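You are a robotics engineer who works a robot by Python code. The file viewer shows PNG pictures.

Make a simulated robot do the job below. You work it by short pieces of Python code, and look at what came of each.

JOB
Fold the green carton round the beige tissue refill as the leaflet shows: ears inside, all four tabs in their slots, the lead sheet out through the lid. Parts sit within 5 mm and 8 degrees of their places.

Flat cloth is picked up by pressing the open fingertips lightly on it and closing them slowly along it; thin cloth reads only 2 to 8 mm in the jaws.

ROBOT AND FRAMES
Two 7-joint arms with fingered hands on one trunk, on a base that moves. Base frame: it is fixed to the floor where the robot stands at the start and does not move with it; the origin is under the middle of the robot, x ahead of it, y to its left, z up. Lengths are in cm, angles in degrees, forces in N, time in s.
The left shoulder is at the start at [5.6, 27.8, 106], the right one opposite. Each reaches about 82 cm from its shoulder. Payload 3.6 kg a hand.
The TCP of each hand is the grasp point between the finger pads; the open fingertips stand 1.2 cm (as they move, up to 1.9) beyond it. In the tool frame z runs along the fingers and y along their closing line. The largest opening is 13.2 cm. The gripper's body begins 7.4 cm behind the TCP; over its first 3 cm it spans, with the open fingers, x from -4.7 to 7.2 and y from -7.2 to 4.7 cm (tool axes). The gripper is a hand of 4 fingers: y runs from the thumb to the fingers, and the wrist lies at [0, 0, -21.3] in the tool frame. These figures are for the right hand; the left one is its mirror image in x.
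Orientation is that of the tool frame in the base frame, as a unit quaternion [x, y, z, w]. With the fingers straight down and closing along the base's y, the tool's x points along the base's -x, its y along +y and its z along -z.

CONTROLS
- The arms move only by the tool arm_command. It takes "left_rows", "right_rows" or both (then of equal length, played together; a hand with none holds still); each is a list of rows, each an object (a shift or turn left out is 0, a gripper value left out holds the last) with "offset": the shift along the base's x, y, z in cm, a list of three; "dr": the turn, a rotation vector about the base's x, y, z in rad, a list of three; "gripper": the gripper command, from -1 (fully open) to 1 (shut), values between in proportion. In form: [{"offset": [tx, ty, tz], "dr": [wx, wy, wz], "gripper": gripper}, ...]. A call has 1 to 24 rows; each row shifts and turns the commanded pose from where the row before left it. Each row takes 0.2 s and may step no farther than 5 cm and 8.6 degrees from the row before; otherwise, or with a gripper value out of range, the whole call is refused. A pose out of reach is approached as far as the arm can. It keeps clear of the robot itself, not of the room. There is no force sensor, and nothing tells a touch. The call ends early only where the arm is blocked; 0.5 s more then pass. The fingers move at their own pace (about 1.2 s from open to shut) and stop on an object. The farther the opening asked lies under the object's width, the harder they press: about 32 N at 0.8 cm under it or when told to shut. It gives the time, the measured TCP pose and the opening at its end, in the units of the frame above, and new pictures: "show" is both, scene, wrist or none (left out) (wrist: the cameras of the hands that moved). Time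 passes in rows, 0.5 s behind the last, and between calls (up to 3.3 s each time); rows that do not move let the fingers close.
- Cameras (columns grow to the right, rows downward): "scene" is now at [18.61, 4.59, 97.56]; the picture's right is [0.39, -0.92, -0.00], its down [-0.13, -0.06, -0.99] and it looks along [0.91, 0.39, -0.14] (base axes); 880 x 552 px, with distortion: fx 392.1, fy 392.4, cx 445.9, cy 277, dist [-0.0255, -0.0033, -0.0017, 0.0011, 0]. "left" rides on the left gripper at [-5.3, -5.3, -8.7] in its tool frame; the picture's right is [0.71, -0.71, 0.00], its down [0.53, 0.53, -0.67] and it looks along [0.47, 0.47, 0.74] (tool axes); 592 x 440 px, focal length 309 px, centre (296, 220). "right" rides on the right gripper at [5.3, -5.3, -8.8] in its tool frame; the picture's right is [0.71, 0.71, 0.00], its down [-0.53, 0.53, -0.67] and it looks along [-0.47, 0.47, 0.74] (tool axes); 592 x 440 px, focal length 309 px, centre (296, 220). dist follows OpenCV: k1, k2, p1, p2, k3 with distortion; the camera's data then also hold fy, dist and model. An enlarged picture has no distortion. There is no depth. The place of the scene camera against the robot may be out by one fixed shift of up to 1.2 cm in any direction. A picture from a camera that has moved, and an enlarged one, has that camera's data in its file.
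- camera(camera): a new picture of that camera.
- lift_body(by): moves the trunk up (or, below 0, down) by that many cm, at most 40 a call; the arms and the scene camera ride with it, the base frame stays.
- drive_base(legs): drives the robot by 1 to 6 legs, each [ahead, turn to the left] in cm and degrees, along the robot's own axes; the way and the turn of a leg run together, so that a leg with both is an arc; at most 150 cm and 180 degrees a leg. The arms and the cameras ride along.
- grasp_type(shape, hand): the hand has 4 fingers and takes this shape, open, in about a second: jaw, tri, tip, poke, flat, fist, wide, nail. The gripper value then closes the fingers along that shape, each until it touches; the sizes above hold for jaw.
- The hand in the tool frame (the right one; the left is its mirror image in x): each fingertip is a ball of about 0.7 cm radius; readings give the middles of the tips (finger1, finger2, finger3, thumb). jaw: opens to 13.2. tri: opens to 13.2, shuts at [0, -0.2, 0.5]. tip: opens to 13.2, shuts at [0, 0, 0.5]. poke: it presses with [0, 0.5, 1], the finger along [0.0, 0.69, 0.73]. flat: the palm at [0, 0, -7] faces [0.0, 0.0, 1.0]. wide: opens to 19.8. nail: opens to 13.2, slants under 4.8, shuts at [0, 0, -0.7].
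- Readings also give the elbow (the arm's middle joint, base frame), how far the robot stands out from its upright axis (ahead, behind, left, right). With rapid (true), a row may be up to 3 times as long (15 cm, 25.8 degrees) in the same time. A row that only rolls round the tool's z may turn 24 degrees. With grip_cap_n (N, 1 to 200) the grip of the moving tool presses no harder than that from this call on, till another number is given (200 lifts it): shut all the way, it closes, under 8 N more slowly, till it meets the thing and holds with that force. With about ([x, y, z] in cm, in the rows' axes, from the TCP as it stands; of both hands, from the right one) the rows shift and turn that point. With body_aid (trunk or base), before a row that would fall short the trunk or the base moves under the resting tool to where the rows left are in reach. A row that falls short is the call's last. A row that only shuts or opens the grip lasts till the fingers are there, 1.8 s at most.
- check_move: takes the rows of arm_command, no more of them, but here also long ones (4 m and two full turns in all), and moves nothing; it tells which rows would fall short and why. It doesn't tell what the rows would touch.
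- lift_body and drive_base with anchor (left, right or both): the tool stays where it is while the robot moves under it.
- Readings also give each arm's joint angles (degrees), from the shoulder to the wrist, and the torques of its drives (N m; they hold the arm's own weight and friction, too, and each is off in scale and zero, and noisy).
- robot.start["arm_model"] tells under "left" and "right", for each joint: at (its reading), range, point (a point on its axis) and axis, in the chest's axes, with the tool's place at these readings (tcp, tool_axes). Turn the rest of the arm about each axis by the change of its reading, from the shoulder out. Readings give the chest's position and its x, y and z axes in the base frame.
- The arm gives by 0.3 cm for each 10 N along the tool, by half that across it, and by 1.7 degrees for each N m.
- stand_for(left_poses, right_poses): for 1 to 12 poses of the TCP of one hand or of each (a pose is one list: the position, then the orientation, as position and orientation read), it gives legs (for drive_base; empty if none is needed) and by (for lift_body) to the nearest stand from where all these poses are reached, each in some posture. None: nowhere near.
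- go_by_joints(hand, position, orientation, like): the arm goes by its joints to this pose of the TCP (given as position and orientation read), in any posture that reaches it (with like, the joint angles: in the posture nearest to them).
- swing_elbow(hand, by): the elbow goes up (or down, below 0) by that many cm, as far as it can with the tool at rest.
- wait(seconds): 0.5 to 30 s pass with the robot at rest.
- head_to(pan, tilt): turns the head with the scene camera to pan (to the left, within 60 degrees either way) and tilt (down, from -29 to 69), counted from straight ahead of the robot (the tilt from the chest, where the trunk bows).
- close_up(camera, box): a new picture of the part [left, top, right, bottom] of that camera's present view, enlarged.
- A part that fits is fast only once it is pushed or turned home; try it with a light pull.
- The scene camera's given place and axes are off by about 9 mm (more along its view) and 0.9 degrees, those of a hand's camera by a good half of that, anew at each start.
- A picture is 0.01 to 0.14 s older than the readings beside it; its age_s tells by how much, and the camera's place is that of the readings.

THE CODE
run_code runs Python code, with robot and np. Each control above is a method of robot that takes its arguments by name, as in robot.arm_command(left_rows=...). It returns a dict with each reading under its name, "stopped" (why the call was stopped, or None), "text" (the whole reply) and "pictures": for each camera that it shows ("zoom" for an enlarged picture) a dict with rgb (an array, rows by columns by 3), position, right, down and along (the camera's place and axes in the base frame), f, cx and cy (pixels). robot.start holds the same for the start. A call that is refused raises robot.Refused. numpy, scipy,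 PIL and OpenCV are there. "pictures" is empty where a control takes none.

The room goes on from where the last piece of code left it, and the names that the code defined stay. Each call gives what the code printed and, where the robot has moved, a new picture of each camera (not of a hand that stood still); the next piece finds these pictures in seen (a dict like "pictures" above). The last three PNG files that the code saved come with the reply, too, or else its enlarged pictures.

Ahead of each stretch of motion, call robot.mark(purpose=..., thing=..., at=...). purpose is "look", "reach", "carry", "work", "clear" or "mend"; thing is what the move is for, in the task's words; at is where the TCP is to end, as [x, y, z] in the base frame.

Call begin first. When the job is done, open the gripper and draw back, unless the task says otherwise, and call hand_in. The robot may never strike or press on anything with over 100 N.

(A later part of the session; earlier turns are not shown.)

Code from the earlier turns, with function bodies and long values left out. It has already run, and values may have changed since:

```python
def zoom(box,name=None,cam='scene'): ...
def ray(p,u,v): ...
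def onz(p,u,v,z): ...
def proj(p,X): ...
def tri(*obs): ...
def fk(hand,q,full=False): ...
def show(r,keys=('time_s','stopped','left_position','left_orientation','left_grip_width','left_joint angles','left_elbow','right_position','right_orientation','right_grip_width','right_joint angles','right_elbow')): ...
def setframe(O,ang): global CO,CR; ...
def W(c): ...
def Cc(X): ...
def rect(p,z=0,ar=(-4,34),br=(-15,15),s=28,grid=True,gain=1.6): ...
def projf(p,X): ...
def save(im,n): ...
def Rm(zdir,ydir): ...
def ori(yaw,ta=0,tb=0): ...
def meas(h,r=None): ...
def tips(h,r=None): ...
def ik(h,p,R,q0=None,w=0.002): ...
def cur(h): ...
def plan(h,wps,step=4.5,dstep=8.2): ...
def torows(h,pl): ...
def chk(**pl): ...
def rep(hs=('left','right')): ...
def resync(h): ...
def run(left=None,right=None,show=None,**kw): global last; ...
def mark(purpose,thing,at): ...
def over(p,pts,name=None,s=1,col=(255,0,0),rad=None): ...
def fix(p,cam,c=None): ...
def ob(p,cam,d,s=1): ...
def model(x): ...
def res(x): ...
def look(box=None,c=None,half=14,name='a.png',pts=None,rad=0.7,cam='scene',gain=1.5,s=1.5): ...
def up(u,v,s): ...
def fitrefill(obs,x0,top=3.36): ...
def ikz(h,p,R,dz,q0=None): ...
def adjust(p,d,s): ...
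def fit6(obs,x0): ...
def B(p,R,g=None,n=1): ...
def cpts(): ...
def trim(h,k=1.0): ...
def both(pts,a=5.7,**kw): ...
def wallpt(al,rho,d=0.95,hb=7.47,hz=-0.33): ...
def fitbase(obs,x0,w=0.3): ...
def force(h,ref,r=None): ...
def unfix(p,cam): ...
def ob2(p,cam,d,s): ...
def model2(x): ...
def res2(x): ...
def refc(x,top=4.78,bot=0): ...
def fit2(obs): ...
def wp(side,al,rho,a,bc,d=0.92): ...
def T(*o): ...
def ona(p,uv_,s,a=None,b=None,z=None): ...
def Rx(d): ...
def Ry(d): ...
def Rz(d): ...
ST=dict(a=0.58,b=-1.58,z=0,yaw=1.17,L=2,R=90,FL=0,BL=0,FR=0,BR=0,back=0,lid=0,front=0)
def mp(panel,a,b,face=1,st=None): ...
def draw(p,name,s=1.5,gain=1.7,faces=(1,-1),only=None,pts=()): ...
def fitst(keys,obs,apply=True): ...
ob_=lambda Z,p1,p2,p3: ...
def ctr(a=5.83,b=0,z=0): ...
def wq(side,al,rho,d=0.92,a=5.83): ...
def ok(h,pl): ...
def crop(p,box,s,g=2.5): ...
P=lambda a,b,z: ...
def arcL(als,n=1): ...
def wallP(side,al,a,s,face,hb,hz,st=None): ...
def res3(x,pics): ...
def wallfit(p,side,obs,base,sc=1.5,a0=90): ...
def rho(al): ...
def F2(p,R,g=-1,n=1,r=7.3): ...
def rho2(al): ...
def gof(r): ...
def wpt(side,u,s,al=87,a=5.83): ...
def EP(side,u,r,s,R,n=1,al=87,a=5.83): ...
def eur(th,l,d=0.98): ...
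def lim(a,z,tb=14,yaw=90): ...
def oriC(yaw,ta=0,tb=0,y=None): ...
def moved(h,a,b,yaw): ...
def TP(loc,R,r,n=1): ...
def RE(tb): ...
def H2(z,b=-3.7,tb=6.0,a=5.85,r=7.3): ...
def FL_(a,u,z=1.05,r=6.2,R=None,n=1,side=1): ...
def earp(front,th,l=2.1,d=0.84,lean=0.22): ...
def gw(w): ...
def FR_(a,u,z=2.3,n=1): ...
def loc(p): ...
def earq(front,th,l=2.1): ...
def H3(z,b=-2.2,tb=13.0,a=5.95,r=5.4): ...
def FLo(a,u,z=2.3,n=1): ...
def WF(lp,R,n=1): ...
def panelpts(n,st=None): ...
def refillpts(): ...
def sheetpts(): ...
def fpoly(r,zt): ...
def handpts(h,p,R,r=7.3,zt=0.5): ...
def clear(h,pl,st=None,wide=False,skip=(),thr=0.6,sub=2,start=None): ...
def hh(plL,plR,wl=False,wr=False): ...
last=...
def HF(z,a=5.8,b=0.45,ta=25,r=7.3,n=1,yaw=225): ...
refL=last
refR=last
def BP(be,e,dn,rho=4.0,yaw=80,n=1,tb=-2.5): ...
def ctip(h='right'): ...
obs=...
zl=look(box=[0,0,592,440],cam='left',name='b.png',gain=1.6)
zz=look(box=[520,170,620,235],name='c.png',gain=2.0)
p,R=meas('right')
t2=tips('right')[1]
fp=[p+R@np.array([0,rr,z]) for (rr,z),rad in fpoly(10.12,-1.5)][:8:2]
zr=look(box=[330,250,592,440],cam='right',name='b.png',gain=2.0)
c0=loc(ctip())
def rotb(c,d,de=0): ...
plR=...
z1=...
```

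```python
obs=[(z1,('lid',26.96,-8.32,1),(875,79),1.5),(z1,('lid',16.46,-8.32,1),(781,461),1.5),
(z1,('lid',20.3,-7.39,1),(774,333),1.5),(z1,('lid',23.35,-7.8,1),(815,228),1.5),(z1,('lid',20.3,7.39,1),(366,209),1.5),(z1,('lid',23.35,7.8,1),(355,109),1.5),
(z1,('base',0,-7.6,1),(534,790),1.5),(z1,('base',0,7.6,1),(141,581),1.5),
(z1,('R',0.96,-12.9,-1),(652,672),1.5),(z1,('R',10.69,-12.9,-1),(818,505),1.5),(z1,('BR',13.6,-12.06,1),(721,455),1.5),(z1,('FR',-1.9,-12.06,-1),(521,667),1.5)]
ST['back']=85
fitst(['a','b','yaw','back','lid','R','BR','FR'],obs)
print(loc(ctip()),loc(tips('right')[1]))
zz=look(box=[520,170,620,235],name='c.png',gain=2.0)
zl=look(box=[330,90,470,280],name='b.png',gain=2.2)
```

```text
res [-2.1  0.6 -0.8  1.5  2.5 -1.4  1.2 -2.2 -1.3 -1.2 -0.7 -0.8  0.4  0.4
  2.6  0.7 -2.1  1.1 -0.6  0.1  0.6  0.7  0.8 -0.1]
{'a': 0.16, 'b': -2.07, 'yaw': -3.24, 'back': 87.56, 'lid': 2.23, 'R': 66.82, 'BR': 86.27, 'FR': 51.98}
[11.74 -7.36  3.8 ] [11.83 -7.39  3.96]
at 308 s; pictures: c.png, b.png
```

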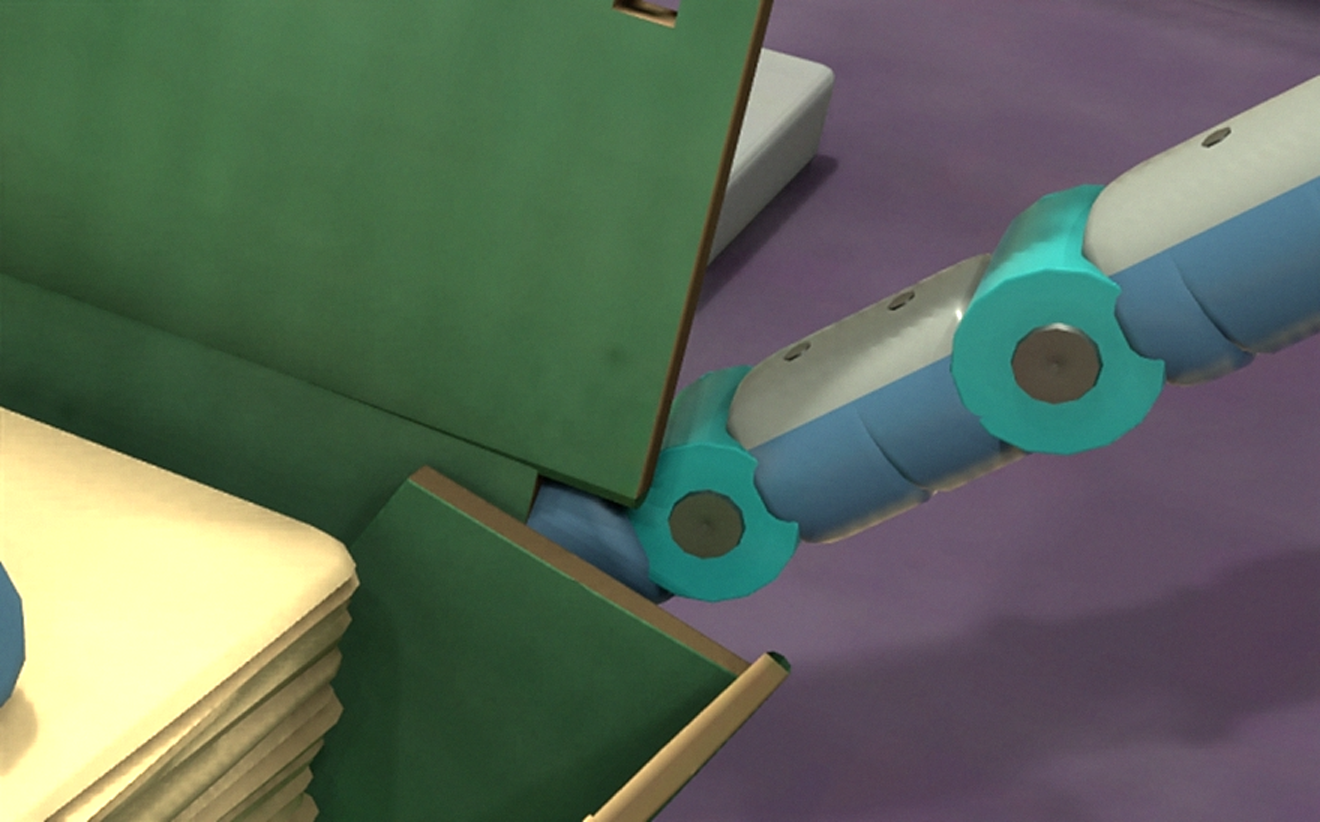

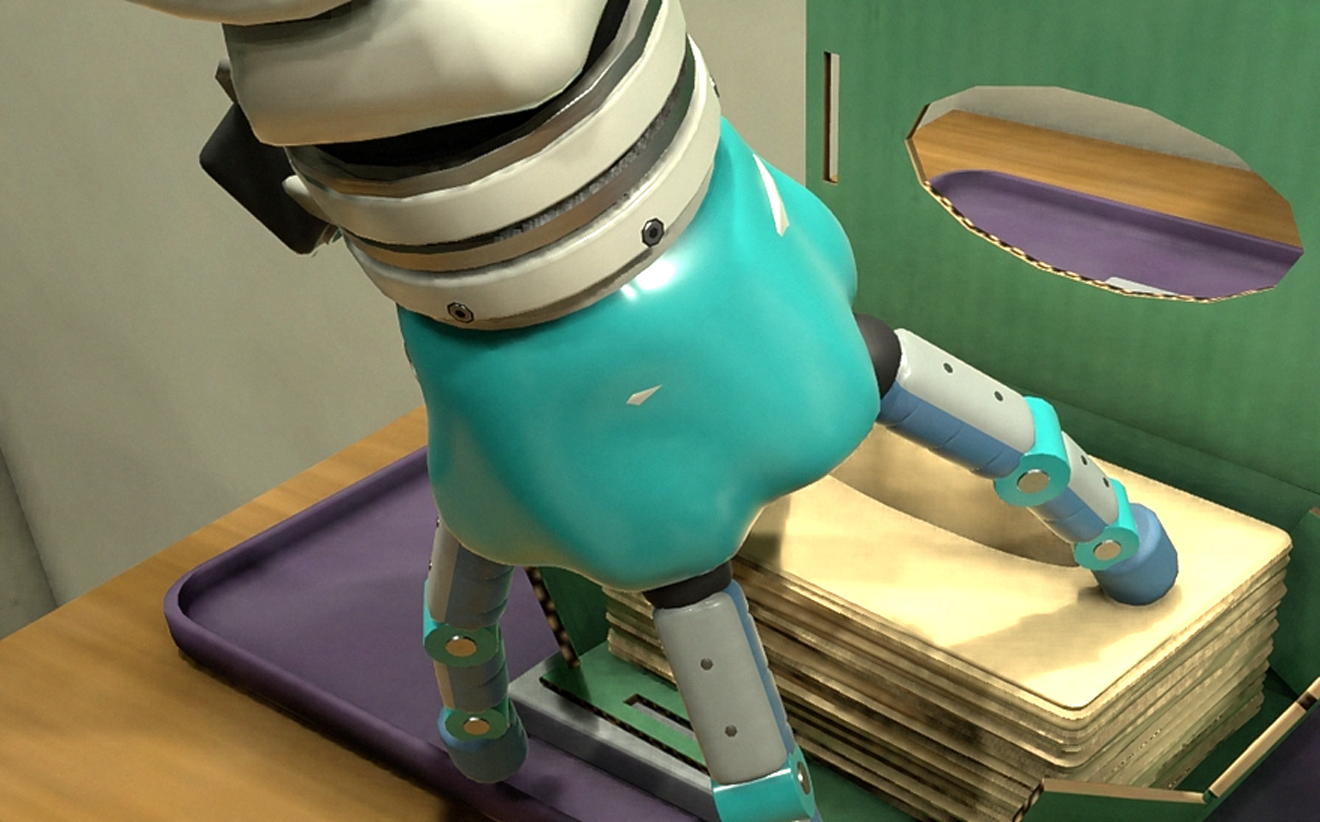

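```python
def LP(d,psi,b,be=89.5,dn=0.72):
    t=np.radians(be); c=np.array([11+5.55*np.cos(t),-0.14+5.55*np.sin(t)]); u=np.radians(be+psi)
    return (c[0]+d*np.cos(u)+dn*np.sin(u),b,c[1]+d*np.sin(u)-dn*np.cos(u)-0.2)
for psi in (30,35,40,45):
    st=dict(ST,back=90,lid=psi); p,R=meas('left'); print(psi,end=' '); clear('left',[(p,R,-1)],st,skip=('refill',),thr=3,start=(p,R,-1),sub=1)
print(LP(0,0,-7))
plR=plan('right',[WF((11.72,-7.0,4.4),oriC(102,0,-2.5),2),WF(LP(0.8,4,-6.6,88.5),oriC(101,0,-2.5),3),WF(LP(2.5,11,-6.35,88.5),oriC(99,0,-2.5),3),WF(LP(4.5,19,-6.3),oriC(96,0,-2.5),3),WF(LP(6.5,26,-6.1),oriC(93,0,-2.5),3),WF(LP(7.6,31,-5.3),oriC(90,0,-2.5),3)])
print(ok('right',plR))
if ok('right',plR)=='OK':
    mark('work','lid of the green carton',plR[-1][0])
    run(right=plR)
    print(force('left',refL),force('right',refR))
    print([loc(t).round(2) for t in tips('right')]); print([loc(t).round(2) for t in tips('left')])
    z1=look(box=[340,50,720,320],name='a.png',gain=1.7)
```

```text
30 left 1 rows; near: {('f1tip', 'base'): (2.53, 0), ('f1', 'base'): (2.76, 0), ('f2tip', 'base'): (2.77, 0), ('f2', 'base'): (2.98, 0), ('thtip', 'L'): (1.71, 0), ('th', 'L'): (1.74, 0), ('f1tip', 'FL'): (1.84, 0), ('f1', 'FL'): (1.87, 0), ('f2tip', 'FR'): (2.08, 0), ('f2', 'FR'): (2.11, 0), ('f1tip', 'tray'): (1.44, 0), ('f1', 'tray'): (1.84, 0), ('f2tip', 'tray'): (0.81, 0), ('f2', 'tray'): (1.29, 0)}
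35 left 1 rows; near: {('f1tip', 'base'): (2.53, 0), ('f1', 'base'): (2.76, 0), ('f2tip', 'base'): (2.77, 0), ('f2', 'base'): (2.98, 0), ('body', 'front'): (2.36, 0), ('thtip', 'L'): (1.71, 0), ('th', 'L'): (1.74, 0), ('f1tip', 'FL'): (1.84, 0), ('f1', 'FL'): (1.87, 0), ('f2tip', 'FR'): (2.08, 0), ('f2', 'FR'): (2.11, 0), ('f1tip', 'tray'): (1.44, 0), ('f1', 'tray'): (1.84, 0), ('f2tip', 'tray'): (0.81, 0), ('f2', 'tray'): (1.29, 0)}
40 left 1 rows; near: {('f1tip', 'base'): (2.53, 0), ('f1', 'base'): (2.76, 0), ('f2tip', 'base'): (2.77, 0), ('f2', 'base'): (2.98, 0), ('f3', 'lid'): (2.97, 0), ('th', 'lid'): (2.83, 0), ('body', 'lid'): (2.43, 0), ('body', 'front'): (1.05, 0), ('thtip', 'L'): (1.71, 0), ('th', 'L'): (1.74, 0), ('f1tip', 'FL'): (1.84, 0), ('f1', 'FL'): (1.87, 0), ('f2tip', 'FR'): (2.08, 0), ('f2', 'FR'): (2.11, 0), ('f1tip', 'tray'): (1.44, 0), ('f1', 'tray'): (1.84, 0), ('f2tip', 'tray'): (0.81, 0), ('f2', 'tray'): (1.29, 0)}
45 left 1 rows; near: {('f1tip', 'base'): (2.53, 0), ('f1', 'base'): (2.76, 0), ('f2tip', 'base'): (2.77, 0), ('f2', 'base'): (2.98, 0), ('f3tip', 'lid'): (3.0, 0), ('f3', 'lid'): (2.33, 0), ('thtip', 'lid'): (2.85, 0), ('th', 'lid'): (2.21, 0), ('body', 'lid'): (1.65, 0), ('f3', 'front'): (2.64, 0), ('th', 'front'): (2.56, 0), ('body', 'front'): (-0.25, 0), ('cam', 'front'): (2.95, 0), ('thtip', 'L'): (1.71, 0), ('th', 'L'): (1.74, 0), ('f1tip', 'FL'): (1.84, 0), ('f1', 'FL'): (1.87, 0), ('f2tip', 'FR'): (2.08, 0), ('f2', 'FR'): (2.11, 0), ('f1tip', 'tray'): (1.44, 0), ('f1', 'tray'): (1.84, 0), ('f2tip', 'tray'): (0.81, 0), ('f2', 'tray'): (1.29, 0)}
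(np.float64(11.76840485662218), -7, np.float64(5.203505567447322))
OK
right tcp [  7.02 -17.93  11.11] err [-0.06  0.12  0.14] rot [-0.04 -0.34 -0.49] w 19.64 
   q [87.5, 8.1, -78.9, 63.6, 87.0, -85.1, -8.5] elbow [ -1.99 -44.54  36.12] tq [13.98, 2.36, 5.29, 0.86, 0.65, 0.01, -0.28]
[ 2.18  0.62 16.19] [ 2.91 -1.41 -2.37]
[array([ -2.7 , -15.3 ,  12.71]), array([ 7.82, -4.92, 12.53]), array([ 18.16, -15.43,  12.94]), array([  7.64, -25.83,  13.45])]
[array([-3.39,  5.52,  0.85]), array([-3.59, -4.89,  0.79]), array([ 5.7 , -4.97,  5.17]), array([5.88, 5.3 , 5.17])]
at 312 s; pictures: scene, right, a.png
```

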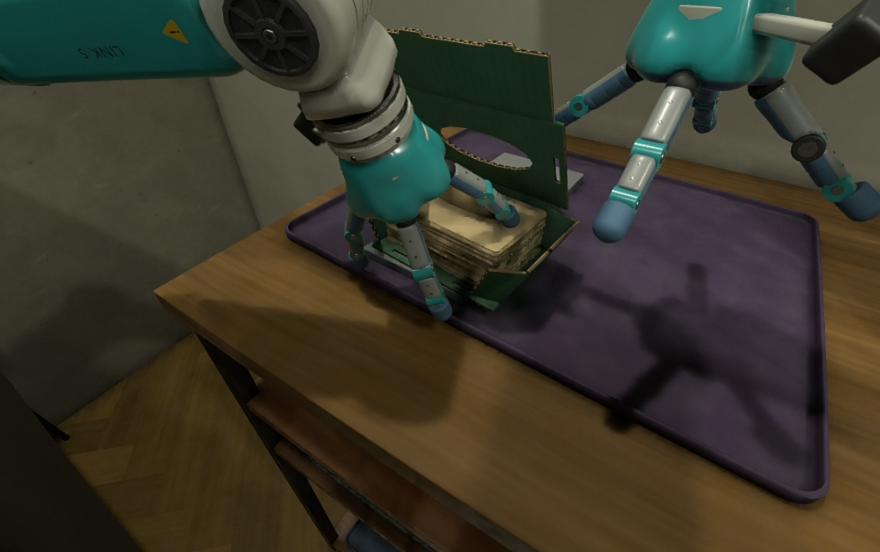

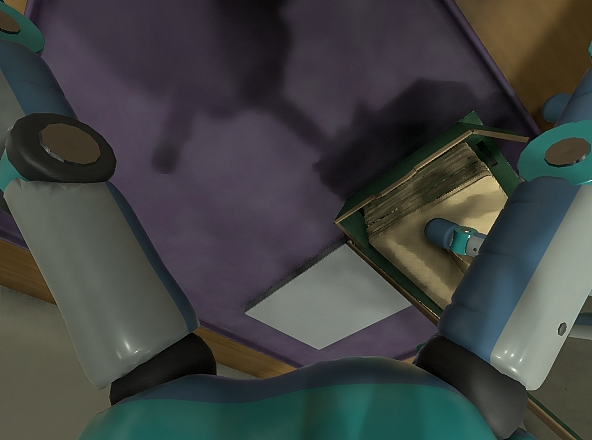

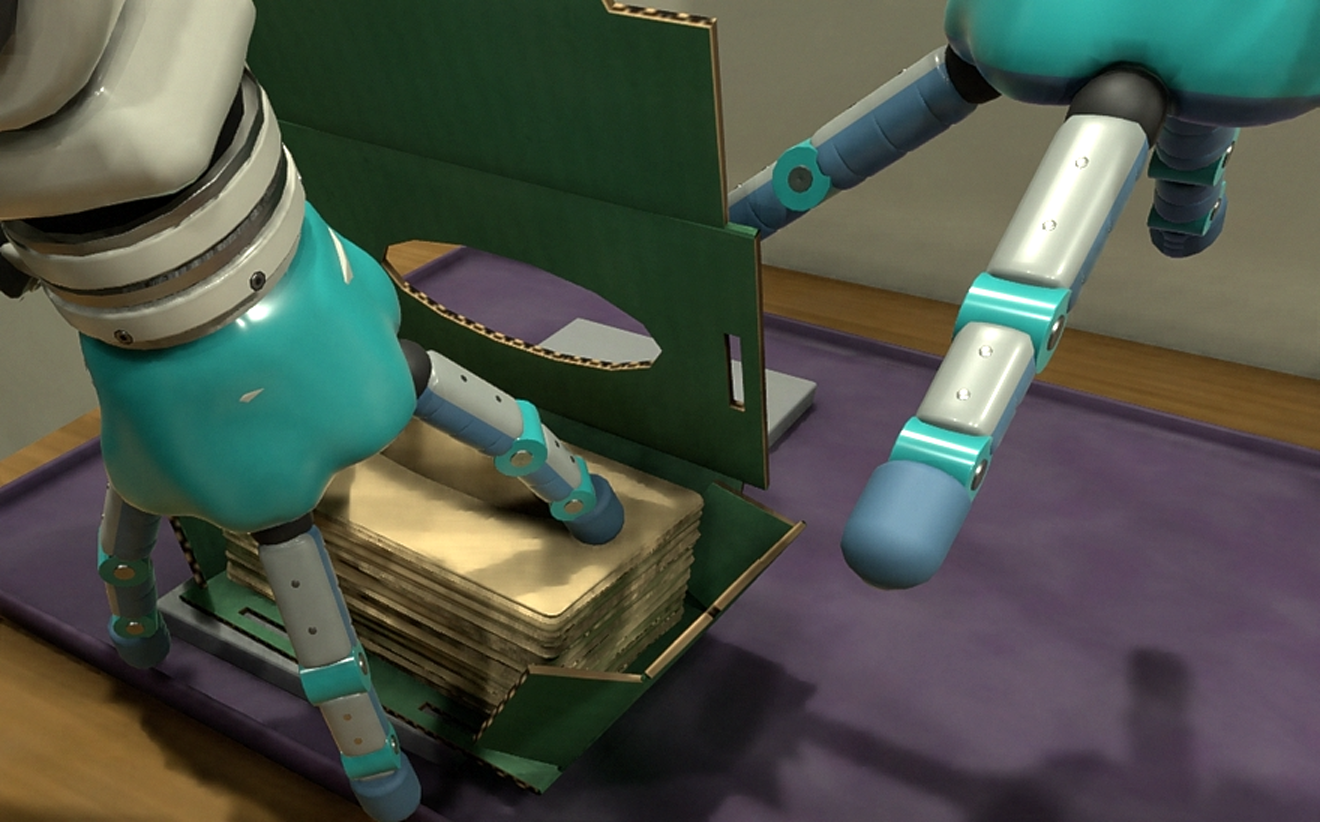

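```python
obs=[(z1,('lid',26.96,-8.32,1),(752,237),1.5),(z1,('lid',16.46,-8.32,1),(764,487),1.5),
(z1,('lid',20.3,-7.39,1),(728,404),1.5),(z1,('lid',23.35,-7.8,1),(742,337),1.5),(z1,('front',32.35,-7.6,1),(708,27),1.5),
(z1,('base',0,-7.6,1),(540,789),1.5),(z1,('base',0,7.6,1),(179,594),1.5),
(z1,('R',0.96,-12.9,-1),(651,680),1.5),(z1,('R',10.69,-12.9,-1),(805,524),1.5),(z1,('BR',13.6,-12.06,1),(711,484),1.5),(z1,('FR',-1.9,-12.06,-1),(528,672),1.5)]
ST['lid']=30
fitst(['a','b','yaw','back','lid','front','R','BR','FR'],obs)
draw(z1,'a.png',faces=(1,))
print(loc(ctip()),loc(tips('right')[1]))
```

```text
res [-0.5  0.2  0.3  1.3  2.  -0.6 -2.2 -1.3  0.4  0.3  0.4 -0.9  1.2  1.4
 -2.   0.4 -1.1  1.  -0.  -0.   1.9 -0.1]
{'a': 0.14, 'b': -1.99, 'yaw': -3.21, 'back': 90.16, 'lid': 28.54, 'front': -0.29, 'R': 66.13, 'BR': 93.16, 'FR': 53.08}
[ 7.84 -5.38 12.12] [ 7.84 -5.   12.53]
at 312 s; pictures: a.png
```

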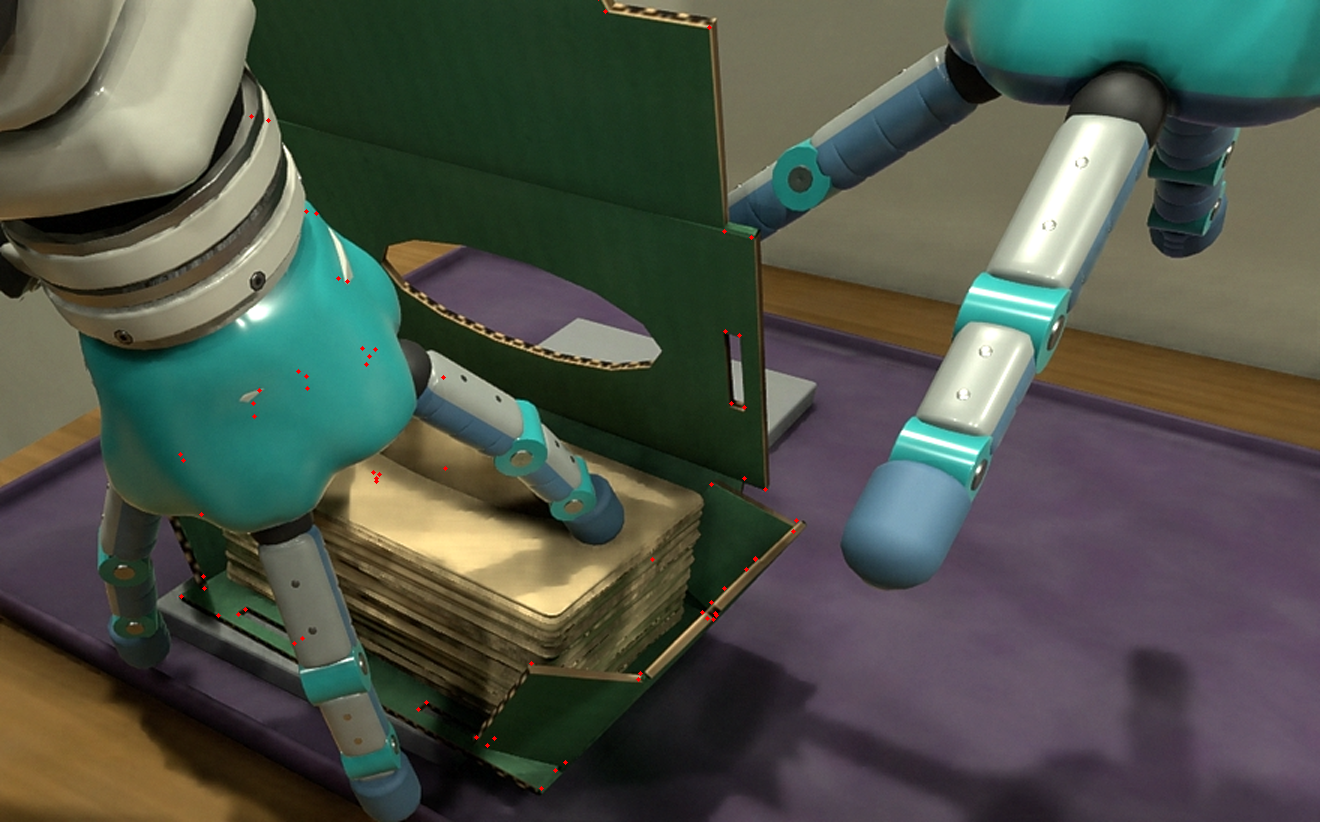

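```python
ST['L']=66.5; ST['BL']=90; ST['BR']=90
def LT(d,th,b,dn=0.78,yaw=90,n=1):
    u=np.radians(th); return WF((11-d*np.cos(u)+dn*np.sin(u),b-0.3,5.41+d*np.sin(u)+dn*np.cos(u)-0.55),oriC(yaw,0,-2.5),n)
print(loc(LT(7.95,61.3,-5.0)[0]+oriC(90,0,-2.5)@np.array([0,10.2,-1.6])),loc(ctip()))
RC=6.3
def CC(f3,p,t,dy=-2.5,piv=0,r=RC,n=1):
    R=Rz(ST['yaw'])@Ry(-piv)@Rz(dy)@Rx(-t)@Ry(p)@ori(225); return (ctr(*f3)-R@np.array([r,0,0.5]),R,gof(r),n)
def ltips(w):
    r=0.7+3.3*(1-w[2]); return np.array([loc(w[0]+w[1]@np.array(v)) for v in([-r,0,.5],[0,r,.5],[r,0,.5],[0,-r,.5])]).round(2)
print(ltips(CC((12.25,-1.2,5.0),25.5,27)))
print(ltips(CC((11.85,-1.2,5.0),25.5,27,piv=15)))
pL,RL=cur('left')
wl=[(None,None,None,4),(pL+[-0.9,0,1.5],None,None,2),(pL+[-3.0,0.8,2.4],None,None,2),(pL+[-3.6,9,2.8],oriC(225,22,-3),gof(6.8),3),(pL+[-2.5,18,3.4],oriC(225,15,-9),gof(RC),4),CC((12.0,12.0,5.8),12,24,n=6),CC((12.5,9.6,5.1),25.5,27,n=4)]
plL=plan('left',wl)
wr=[LT(7.75,54,-5.0,n=2),LT(7.7,48.5,-5.0,n=2),LT(7.65,46.5,-5.0,n=2),LT(7.6,43,-5.0,n=2),LT(7.6,41,-5.0,n=6),LT(7.5,32,-5,n=3),LT(7.4,23,-5,n=3),LT(7.3,15,-5,n=4)]
plR=plan('right',wr)
print(len(plL),len(plR),ok('left',plL[:24]),ok('right',plR[:24]))
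def thof(w):
    c=loc(w[0]+w[1]@np.array([0,10.2,-1.6]))+[0,0,0.55]; x,z=11-c[0],c[2]-5.41; return np.degrees(np.arctan2(z,x)-np.arcsin(0.78/np.hypot(x,z)))
prev=(pL,RL,-1)
for i in range(3,len(plL)):
    th=thof(plR[min(i,len(plR)-1)]); print(i,round(th),end=' '); clear('left',[plL[i]],dict(ST,lid=90-th),start=plL[i-1],thr=0.9)
```

```text
[ 7.87 -5.3  12.21] [ 7.84 -5.38 12.12]
[[ 4.64  8.82  4.37]
 [ 4.29  0.89  8.42]
 [12.25 -1.2   5.  ]
 [12.6   6.73  0.96]]
[[ 4.66  8.82  2.42]
 [ 3.28  0.89  6.24]
 [11.85 -1.2   5.  ]
 [13.23  6.73  1.18]]
25 24 OK OK
3 48 left 1 rows; near: {('body', 'front'): (0.65, 0), ('f3tip', 'refill'): (-0.28, 0), ('f3', 'refill'): (-0.8, 0), ('thtip', 'refill'): (-0.27, 0), ('th', 'refill'): (-0.83, 0), ('f3tip', 'sheet'): (0.77, 0), ('f3', 'sheet'): (0.28, 0), ('th', 'sheet'): (0.53, 0), ('f1tip', 'tray'): (0.68, 0), ('f1', 'tray'): (0.52, 0), ('f2tip', 'tray'): (0.03, 0), ('f2', 'tray'): (0.52, 0)}
4 48 left 1 rows; near: {('body', 'front'): (0.37, 0), ('f3tip', 'refill'): (-0.64, 0), ('f3', 'refill'): (-0.6, 0), ('thtip', 'refill'): (-0.63, 0), ('th', 'refill'): (-0.59, 0), ('f3tip', 'sheet'): (0.61, 0), ('f3', 'sheet'): (0.38, 0), ('th', 'sheet'): (0.58, 0), ('f1tip', 'tray'): (0.41, 0), ('f1', 'tray'): (0.89, 0), ('f2tip', 'tray'): (0.41, 0), ('f2', 'tray'): (0.89, 0), ('thtip', 'sheet'): (0.84, 0)}
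5 46 left 1 rows; near: {('body', 'front'): (0.23, 0), ('f3tip', 'refill'): (-0.25, 0), ('f3', 'refill'): (0.13, 0), ('thtip', 'refill'): (-0.24, 0), ('th', 'refill'): (0.13, 0), ('f3tip', 'sheet'): (0.66, 0), ('f3', 'sheet'): (0.6, 0), ('thtip', 'sheet'): (0.83, 0), ('th', 'sheet'): (0.72, 0)}
6 45 left 1 rows; near: {('body', 'front'): (0.23, 0), ('f3tip', 'refill'): (0.35, 0), ('f3', 'refill'): (0.74, 0), ('thtip', 'refill'): (0.35, 0), ('th', 'refill'): (0.74, 0)}
7 43 left 1 rows; near: {('body', 'front'): (0.59, 0), ('f3tip', 'refill'): (0.8, 0), ('thtip', 'refill'): (0.8, 0)}
8 43 left 1 rows; near: {}
9 42 left 1 rows; near: {}
10 42 left 1 rows; near: {}
11 42 left 1 rows; near: {}
12 41 left 1 rows; near: {}
13 41 left 1 rows; near: {}
14 38 left 1 rows; near: {}
15 35 left 1 rows; near: {}
16 32 left 1 rows; near: {}
17 29 left 1 rows; near: {}
18 26 left 1 rows; near: {}
19 23 left 1 rows; near: {}
20 21 left 1 rows; near: {}
21 19 left 1 rows; near: {}
22 17 left 1 rows; near: {}
23 15 left 1 rows; near: {}
24 15 left 1 rows; near: {}
at 312 s; pictures: scene
```

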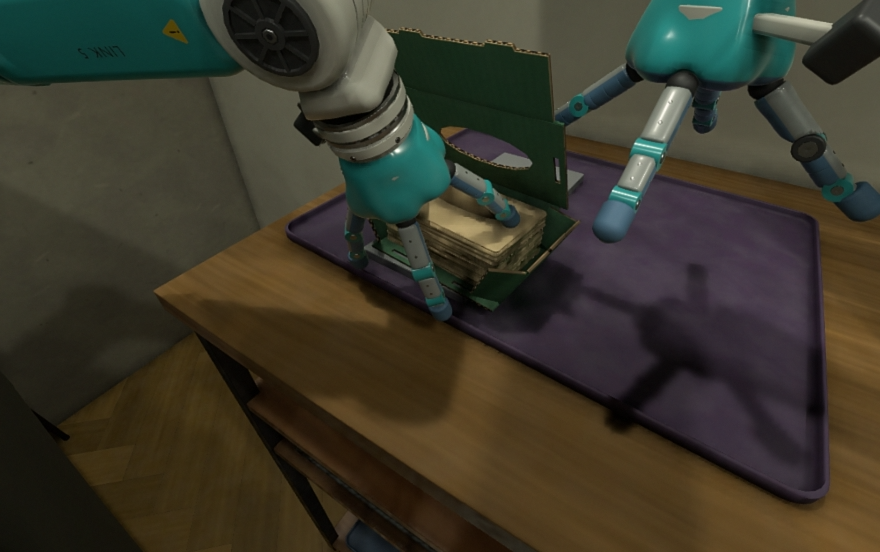

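```python
mark('work','lid of the green carton',plR[10][0])
run(left=plL[:12],right=plR[:12])
print(force('right',refR))
print([loc(t).round(2) for t in tips('right')]); print([loc(t).round(2) for t in tips('left')])
z1=look(box=[340,80,680,320],name='a.png',gain=1.7); draw(z1,'b.png',faces=(1,),only=('base','R','L','FL','FR'))
```

```text
left tcp [-2.35  9.5   5.53] err [-0.22 -0.21  0.08] rot [-0.04  0.27 -0.44] w 11.32 
   q [27.4, 75.4, -45.5, 125.5, -122.3, 64.2, 92.6] elbow [-30.81  30.78  31.12] tq [7.72, 8.47, 5.38, 1.9, -0.18, -0.06, 0.14]
right tcp [  5.03 -17.79   9.37] err [-0.07  0.06  0.03] rot [ 0.41 -0.24 -0.27] w 19.66 
   q [85.6, 8.3, -79.8, 68.1, 85.2, -83.7, -4.8] elbow [ -2.04 -45.07  35.32] tq [12.95, 3.05, 3.98, 0.15, 0.21, -0.16, -0.14]
[ 1.08 -0.01  0.62]
[array([ -4.68, -15.41,  10.99]), array([ 5.81, -4.99, 10.87]), array([ 16.19, -15.47,  11.18]), array([  5.71, -25.91,  11.63])]
[array([-6.99, 15.76,  3.03]), array([-7.37,  6.72,  3.74]), array([1.3 , 6.79, 6.91]), array([ 1.39, 15.93,  6.3 ])]
at 315 s; pictures: scene, right, left, a.png, b.png
```

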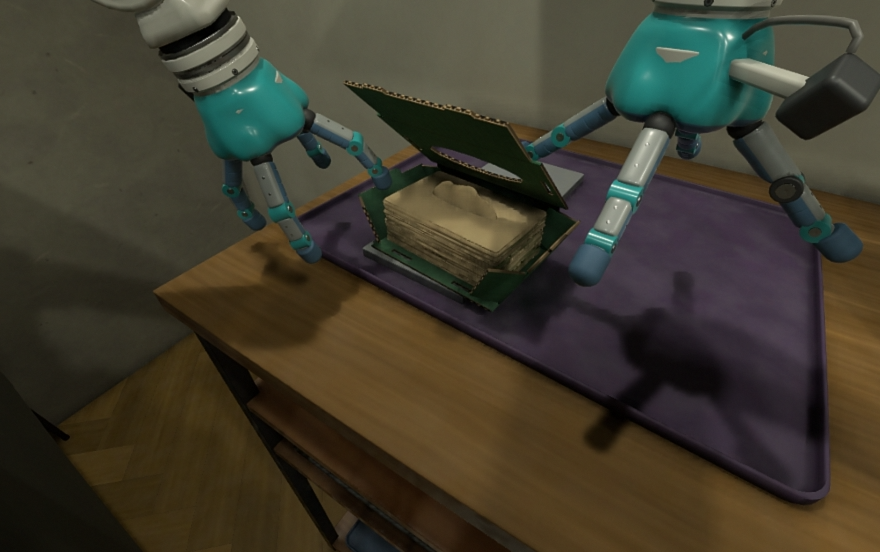

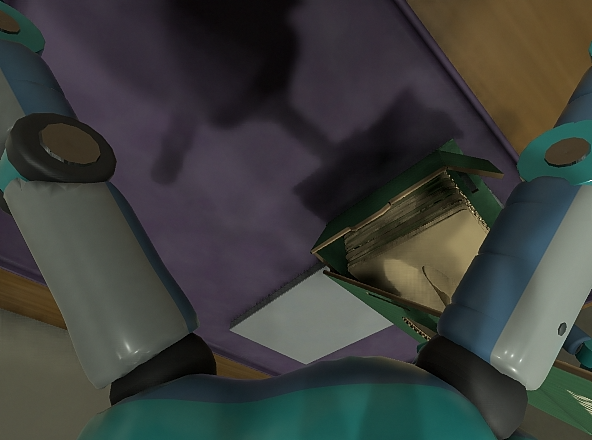

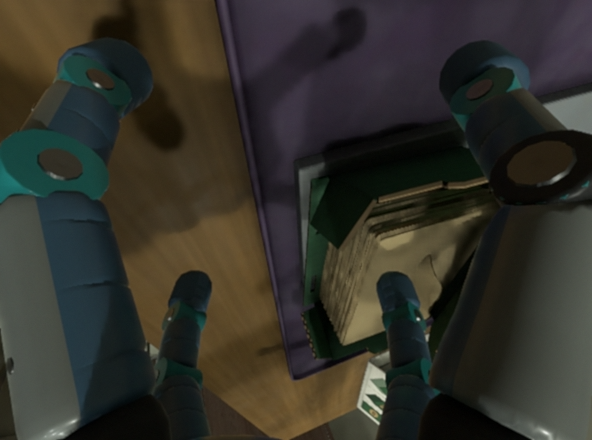

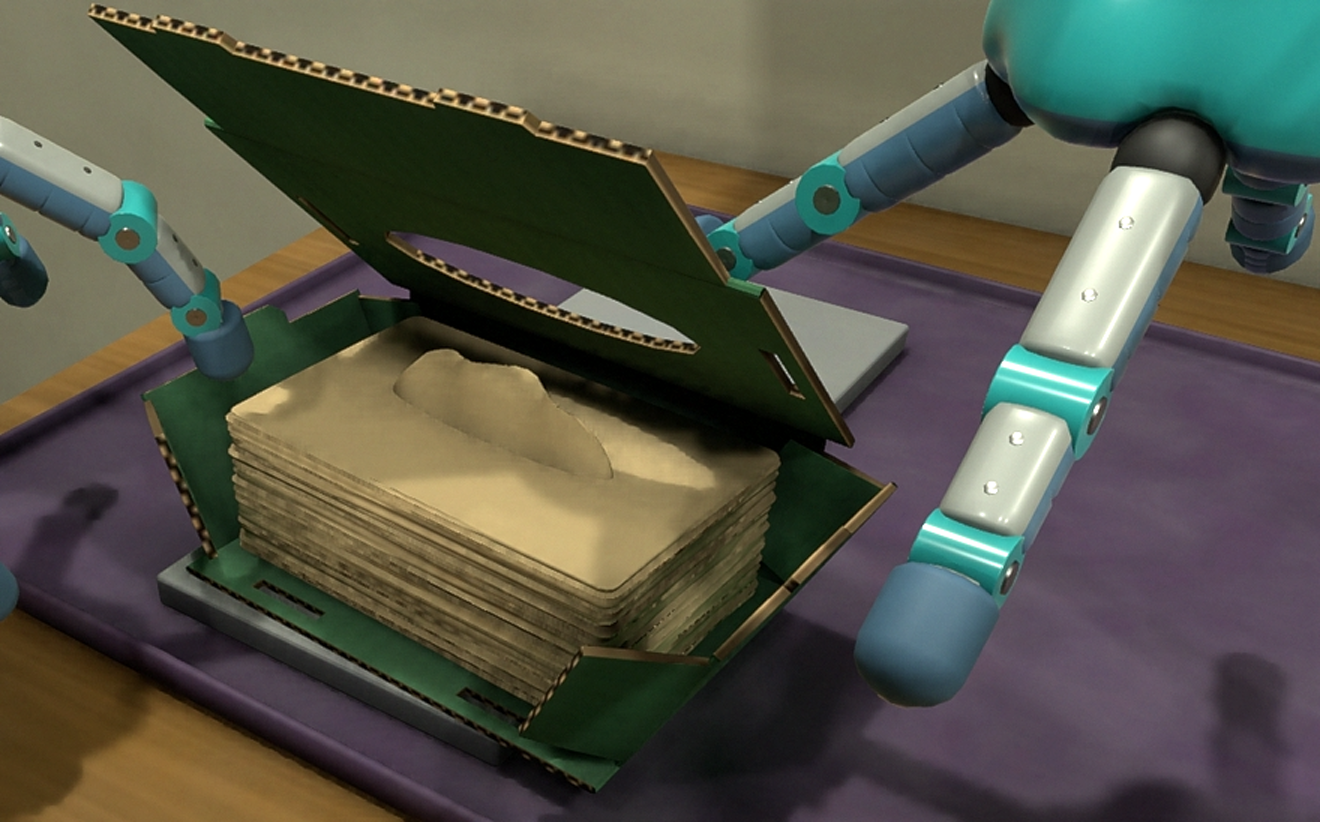

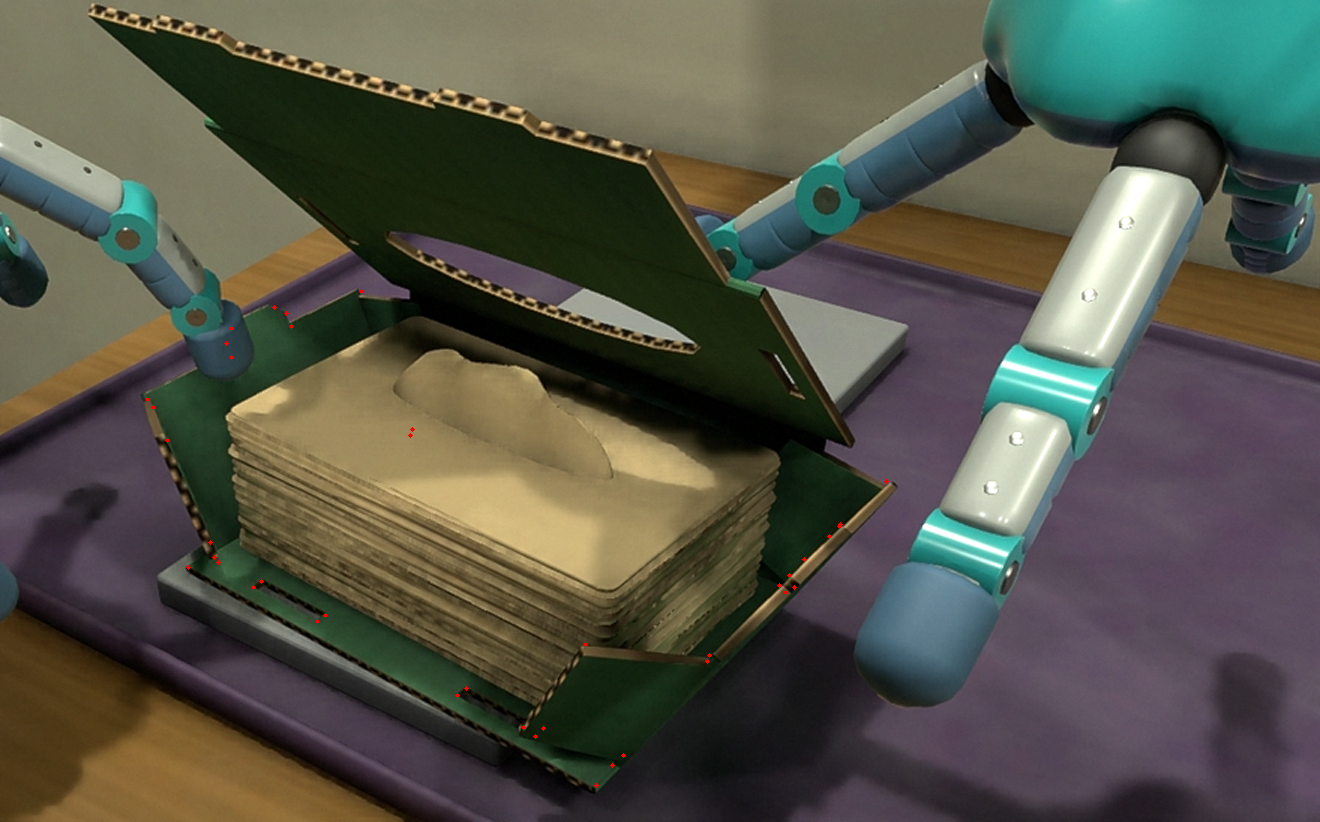

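```python
obs=[(z1,('lid',26.96,-8.32,1),(759,295),1.5),(z1,('lid',16.46,-8.32,1),(847,446),1.5),(z1,('lid',26.96,8.32,1),(205,125),1.5),
(z1,('front',32.35,-7.6,1),(643,162),1.5),(z1,('front',32.35,7.6,1),(90,14),1.5),
(z1,('base',0,-7.6,1),(595,788),1.5),(z1,('base',0,7.6,1),(188,567),1.5),(z1,('L',10.69,12.9,1),(360,292),1.5),
(z1,('R',0.96,-12.9,-1),(719,661),1.5),(z1,('R',10.69,-12.9,-1),(896,486),1.5),(z1,('FR',-1.9,-12.06,-1),(583,654),1.5)]
ST['lid']=48
fitst(['a','b','yaw','back','lid','front','R','L','FR'],obs)
print('refill',[loc(ona(z1,uv_,1.5,z=4.78)).round(2) for uv_ in [(224,412),(421,314),(607,596),(787,457)]])
print('sheet',[loc(ona(z1,uv_,1.5,z=4.78)).round(2) for uv_ in [(394,388),(611,478)]])
print(thof(plR[11]))
mark('work','lid of the green carton',plR[-1][0])
run(left=plL[12:],right=plR[12:])
print([loc(t).round(2) for t in tips('right')]); print([loc(t).round(2) for t in tips('left')])
z1=look(box=[330,100,650,320],name='a.png',gain=1.7)
zl=look(box=[0,0,592,440],cam='left',name='b.png',gain=1.8)
```

```text
res [-0.5 -0.2  2.3  0.3  0.9  0.2  2.2  0.3 -3.2 -0.5 -0.  -2.6  0.8 -0.9
 -0.1 -0.6 -1.7  1.4 -1.1  1.1  0.4 -0. ]
{'a': 0.18, 'b': -1.96, 'yaw': -3.49, 'back': 90.67, 'lid': 46.37, 'front': 0.38, 'R': 66.1, 'L': 64.71, 'FR': 52.47}
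refill [array([1.76, 7.2 , 4.78]), array([10.55,  6.89,  4.78]), array([ 1.37, -6.57,  4.78]), array([10.06, -6.91,  4.78])]
sheet [array([6.08, 4.27, 4.78]), array([ 5.97, -3.67,  4.78])]
41.61211299763325
left tcp [ 9.5  12.73  5.44] err [-0.37  0.44  0.25] rot [ 0.55 -4.42  1.88] w 11.03 
   q [67.5, 32.8, -58.5, 16.2, -85.0, 104.6, 23.0] elbow [-9.27 12.28 30.66] tq [15.97, 6.91, 2.49, 1.08, 0.25, 0.33, 0.16]
right tcp [  3.42 -17.68   6.7 ] err [0.01 0.08 0.35] rot [ 0.29 -0.26 -0.27] w 19.66 
   q [82.8, 7.2, -81.8, 70.1, 82.6, -81.6, -2.0] elbow [ -2.32 -44.78  33.73] tq [13.33, 2.19, 4.32, 0.54, 0.21, -0.18, -0.07]
[array([ -6.25, -15.45,   8.32]), array([ 4.18, -4.98,  8.18]), array([ 14.62, -15.4 ,   8.51]), array([  4.19, -25.89,   8.98])]
[array([ 4.25, 19.93,  4.48]), array([ 3.94, 11.91,  8.36]), array([12.16, 10.18,  5.63]), array([12.41, 18.12,  1.77])]
at 319 s; pictures: scene, right, left, a.png, b.png
```

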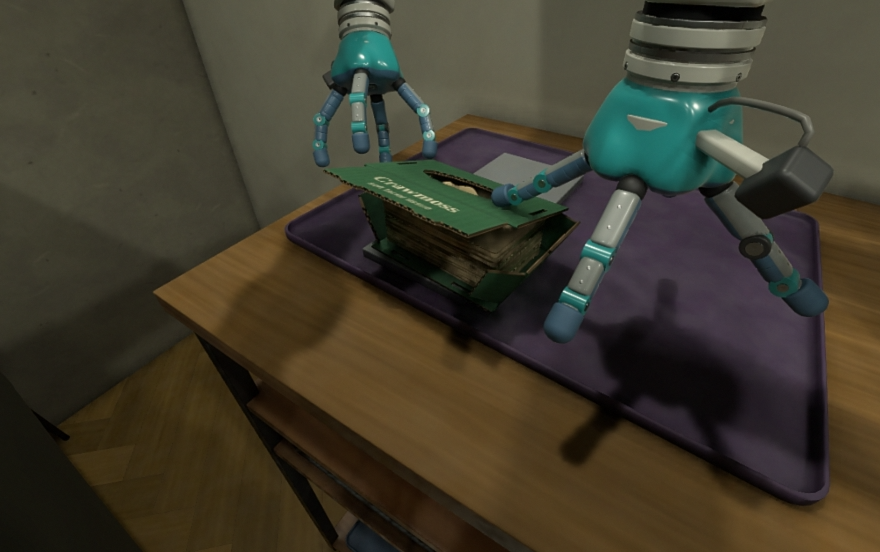

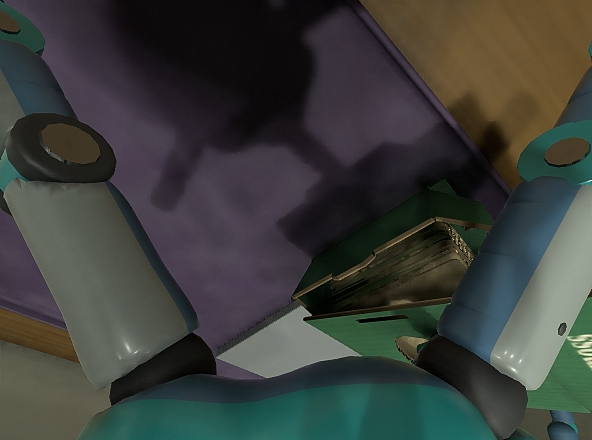

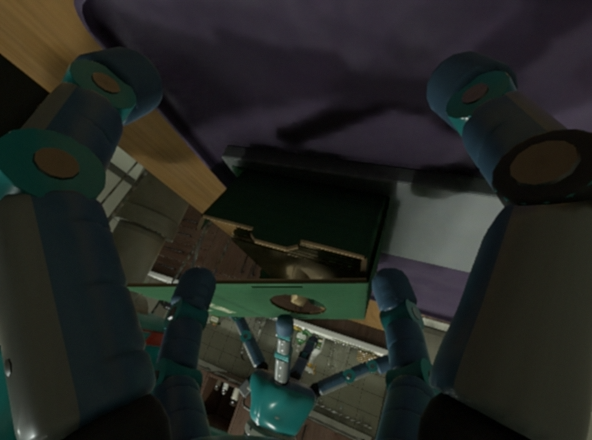

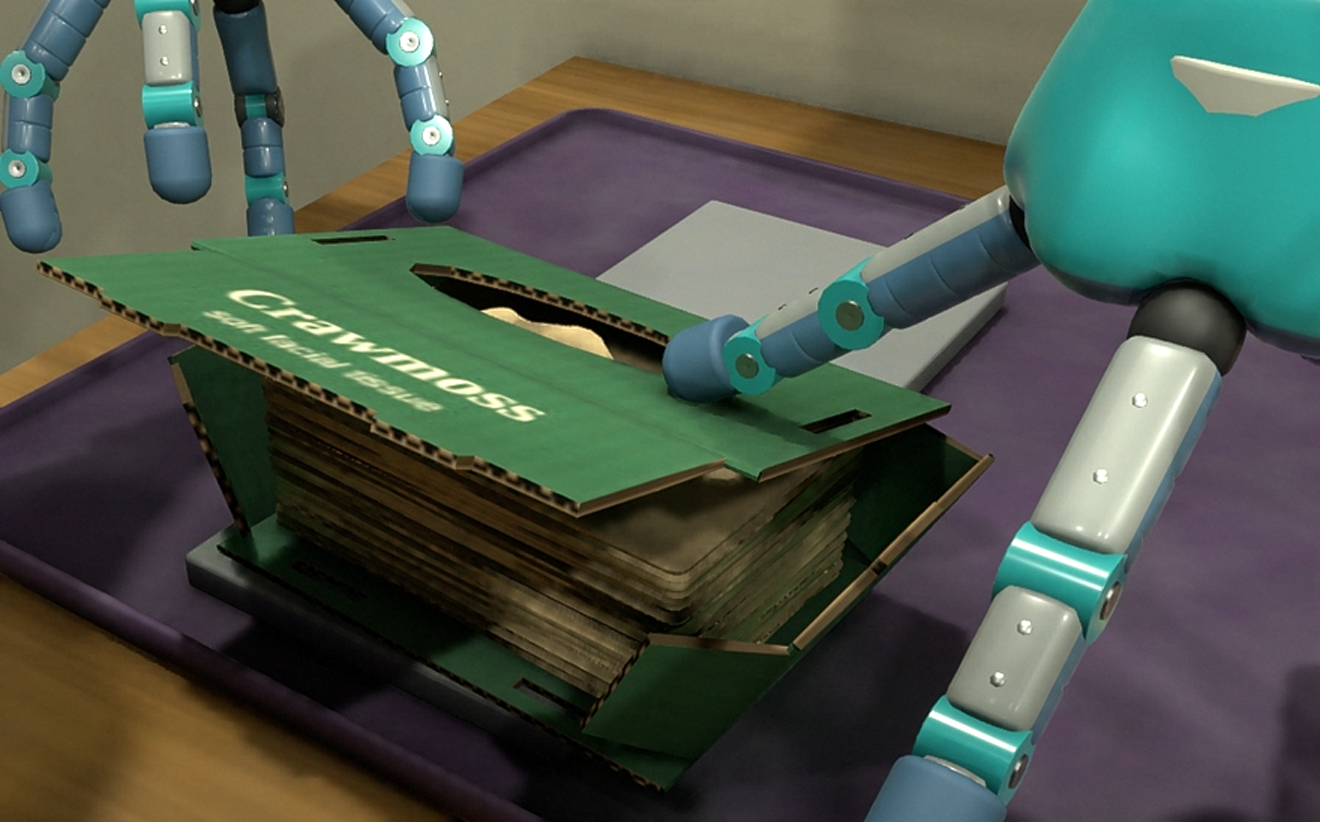

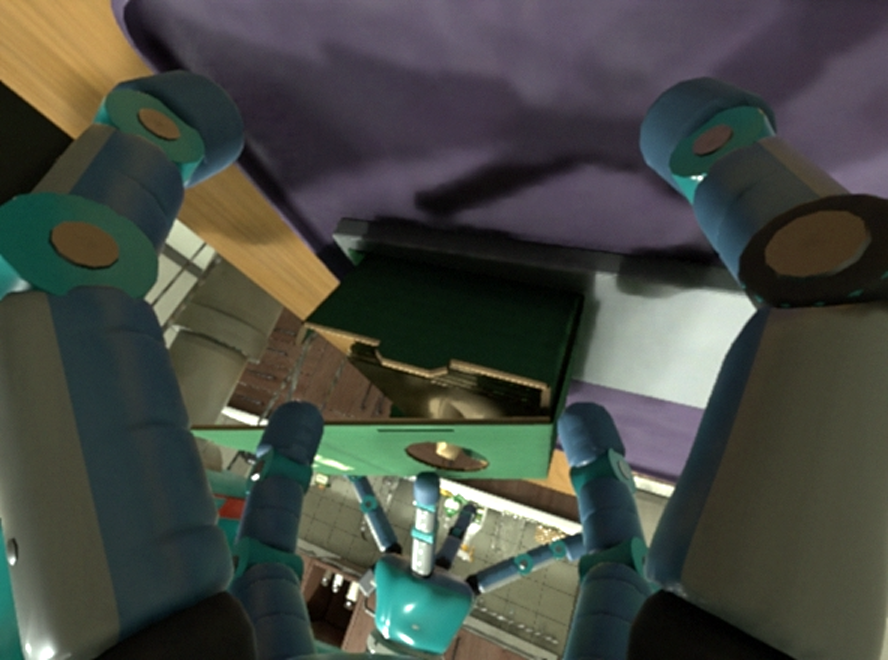

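```python
obs=[(z1,('lid',26.96,-8.32,-1),(758,470),1.5),(z1,('lid',16.46,-8.32,-1),(950,404),1.5),(z1,('lid',26.96,8.32,-1),(191,241),1.5),(z1,('lid',16.46,8.32,-1),(452,226),1.5),
(z1,('front',32.35,-7.6,-1),(580,503),1.5),(z1,('front',32.35,7.6,-1),(40,260),1.5),
(z1,('base',0,-7.6,1),(663,786),1.5),(z1,('base',0,7.6,1),(218,546),1.5),
(z1,('R',0.96,-12.9,-1),(799,652),1.5),(z1,('R',10.69,-12.9,-1),(994,458),1.5),(z1,('FR',-1.9,-12.06,-1),(648,643),1.5)]
ST['lid']=74
fitst(['a','b','yaw','back','lid','front','R','FR'],obs)
zl=look(box=[170,130,430,325],cam='left',name='b.png',gain=2.5); draw(zl,'b.png',gain=3,only=('L','lid','FL','back','base'),pts=tips('left'))
print(loc(tips('right')[1]))
```

```text
res [ 0.8 -0.1  0.7 -1.6  2.3  0.7 -0.  -0.   0.5  0.2 -3.7 -0.3  0.3 -0.6
  1.6 -0.9 -2.2  0.6 -1.5  1.6  1.5 -0.1]
{'a': 0.13, 'b': -1.96, 'yaw': -3.62, 'back': 89.66, 'lid': 73.9, 'front': -0.66, 'R': 66.25, 'FR': 52.48}
[ 4.23 -4.97  8.18]
at 319 s; pictures: b.png
```

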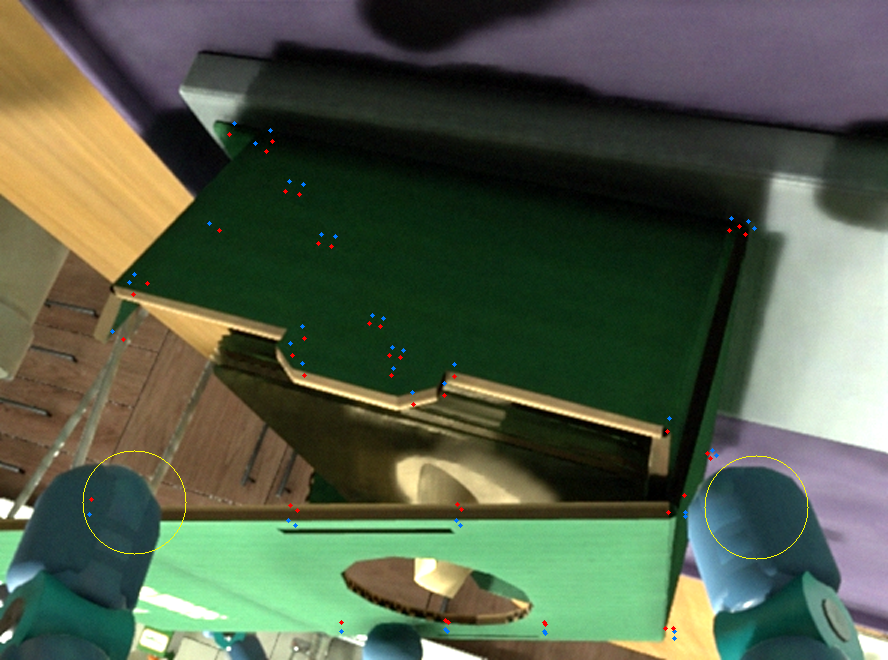

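```python
ST['L']=65
plL=plan('left',[CC((12.55,3.0,5.1),25.5,27,n=4),CC((12.5,0.8,5.05),25.5,27,n=3),CC((12.5,-1.05,5.0),25.5,27,n=5)])
plR=plan('right',[LT(7.28,12.6,-5,n=2)])
clear('left',plL,dict(ST,lid=76.2),skip=('L','FL','BL')); print(ok('left',plL),hh(plL,plR,wr=True)[-1])
mark('work','left end wall of the green carton',plL[-1][0])
run(left=plL,right=plR)
print([loc(t).round(2) for t in tips('right')]); print([loc(t).round(2) for t in tips('left')])
z1=look(box=[330,100,650,320],name='a.png',gain=1.7)
zl=look(box=[0,0,592,440],cam='left',name='b.png',gain=2.2)
```

```text
left 12 rows; near: {('f3tip', 'lid'): (0.51, 0), ('f2tip', 'lid'): (0.47, 11)}
OK 5.1
left tcp [8.71 2.11 5.4 ] err [-0.58  0.48  0.31] rot [ 0.8  -4.31  1.59] w 11.13 
   q [61.8, 35.7, -56.4, 48.1, -81.7, 99.4, 49.1] elbow [-11.01  14.85  28.64] tq [15.55, 5.54, 4.49, 1.42, 0.49, 0.14, 0.14]
right tcp [  3.23 -17.72   6.27] err [0.02 0.02 0.21] rot [ 0.29 -0.26  0.14] w 19.66 
   q [82.5, 7.0, -82.0, 70.1, 82.4, -81.5, -1.7] elbow [ -2.4  -44.71  33.68] tq [13.12, 2.25, 4.81, 0.22, 0.22, -0.16, -0.11]
[array([ -6.36, -15.52,   7.89]), array([ 4.04, -5.02,  7.75]), array([ 14.5 , -15.43,   8.08]), array([  4.1 , -25.94,   8.55])]
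[array([4.14, 9.4 , 4.49]), array([3.81, 1.31, 8.32]), array([12.  , -0.49,  5.55]), array([12.33,  7.47,  1.73])]
at 321 s; pictures: scene, right, left, a.png, b.png
```

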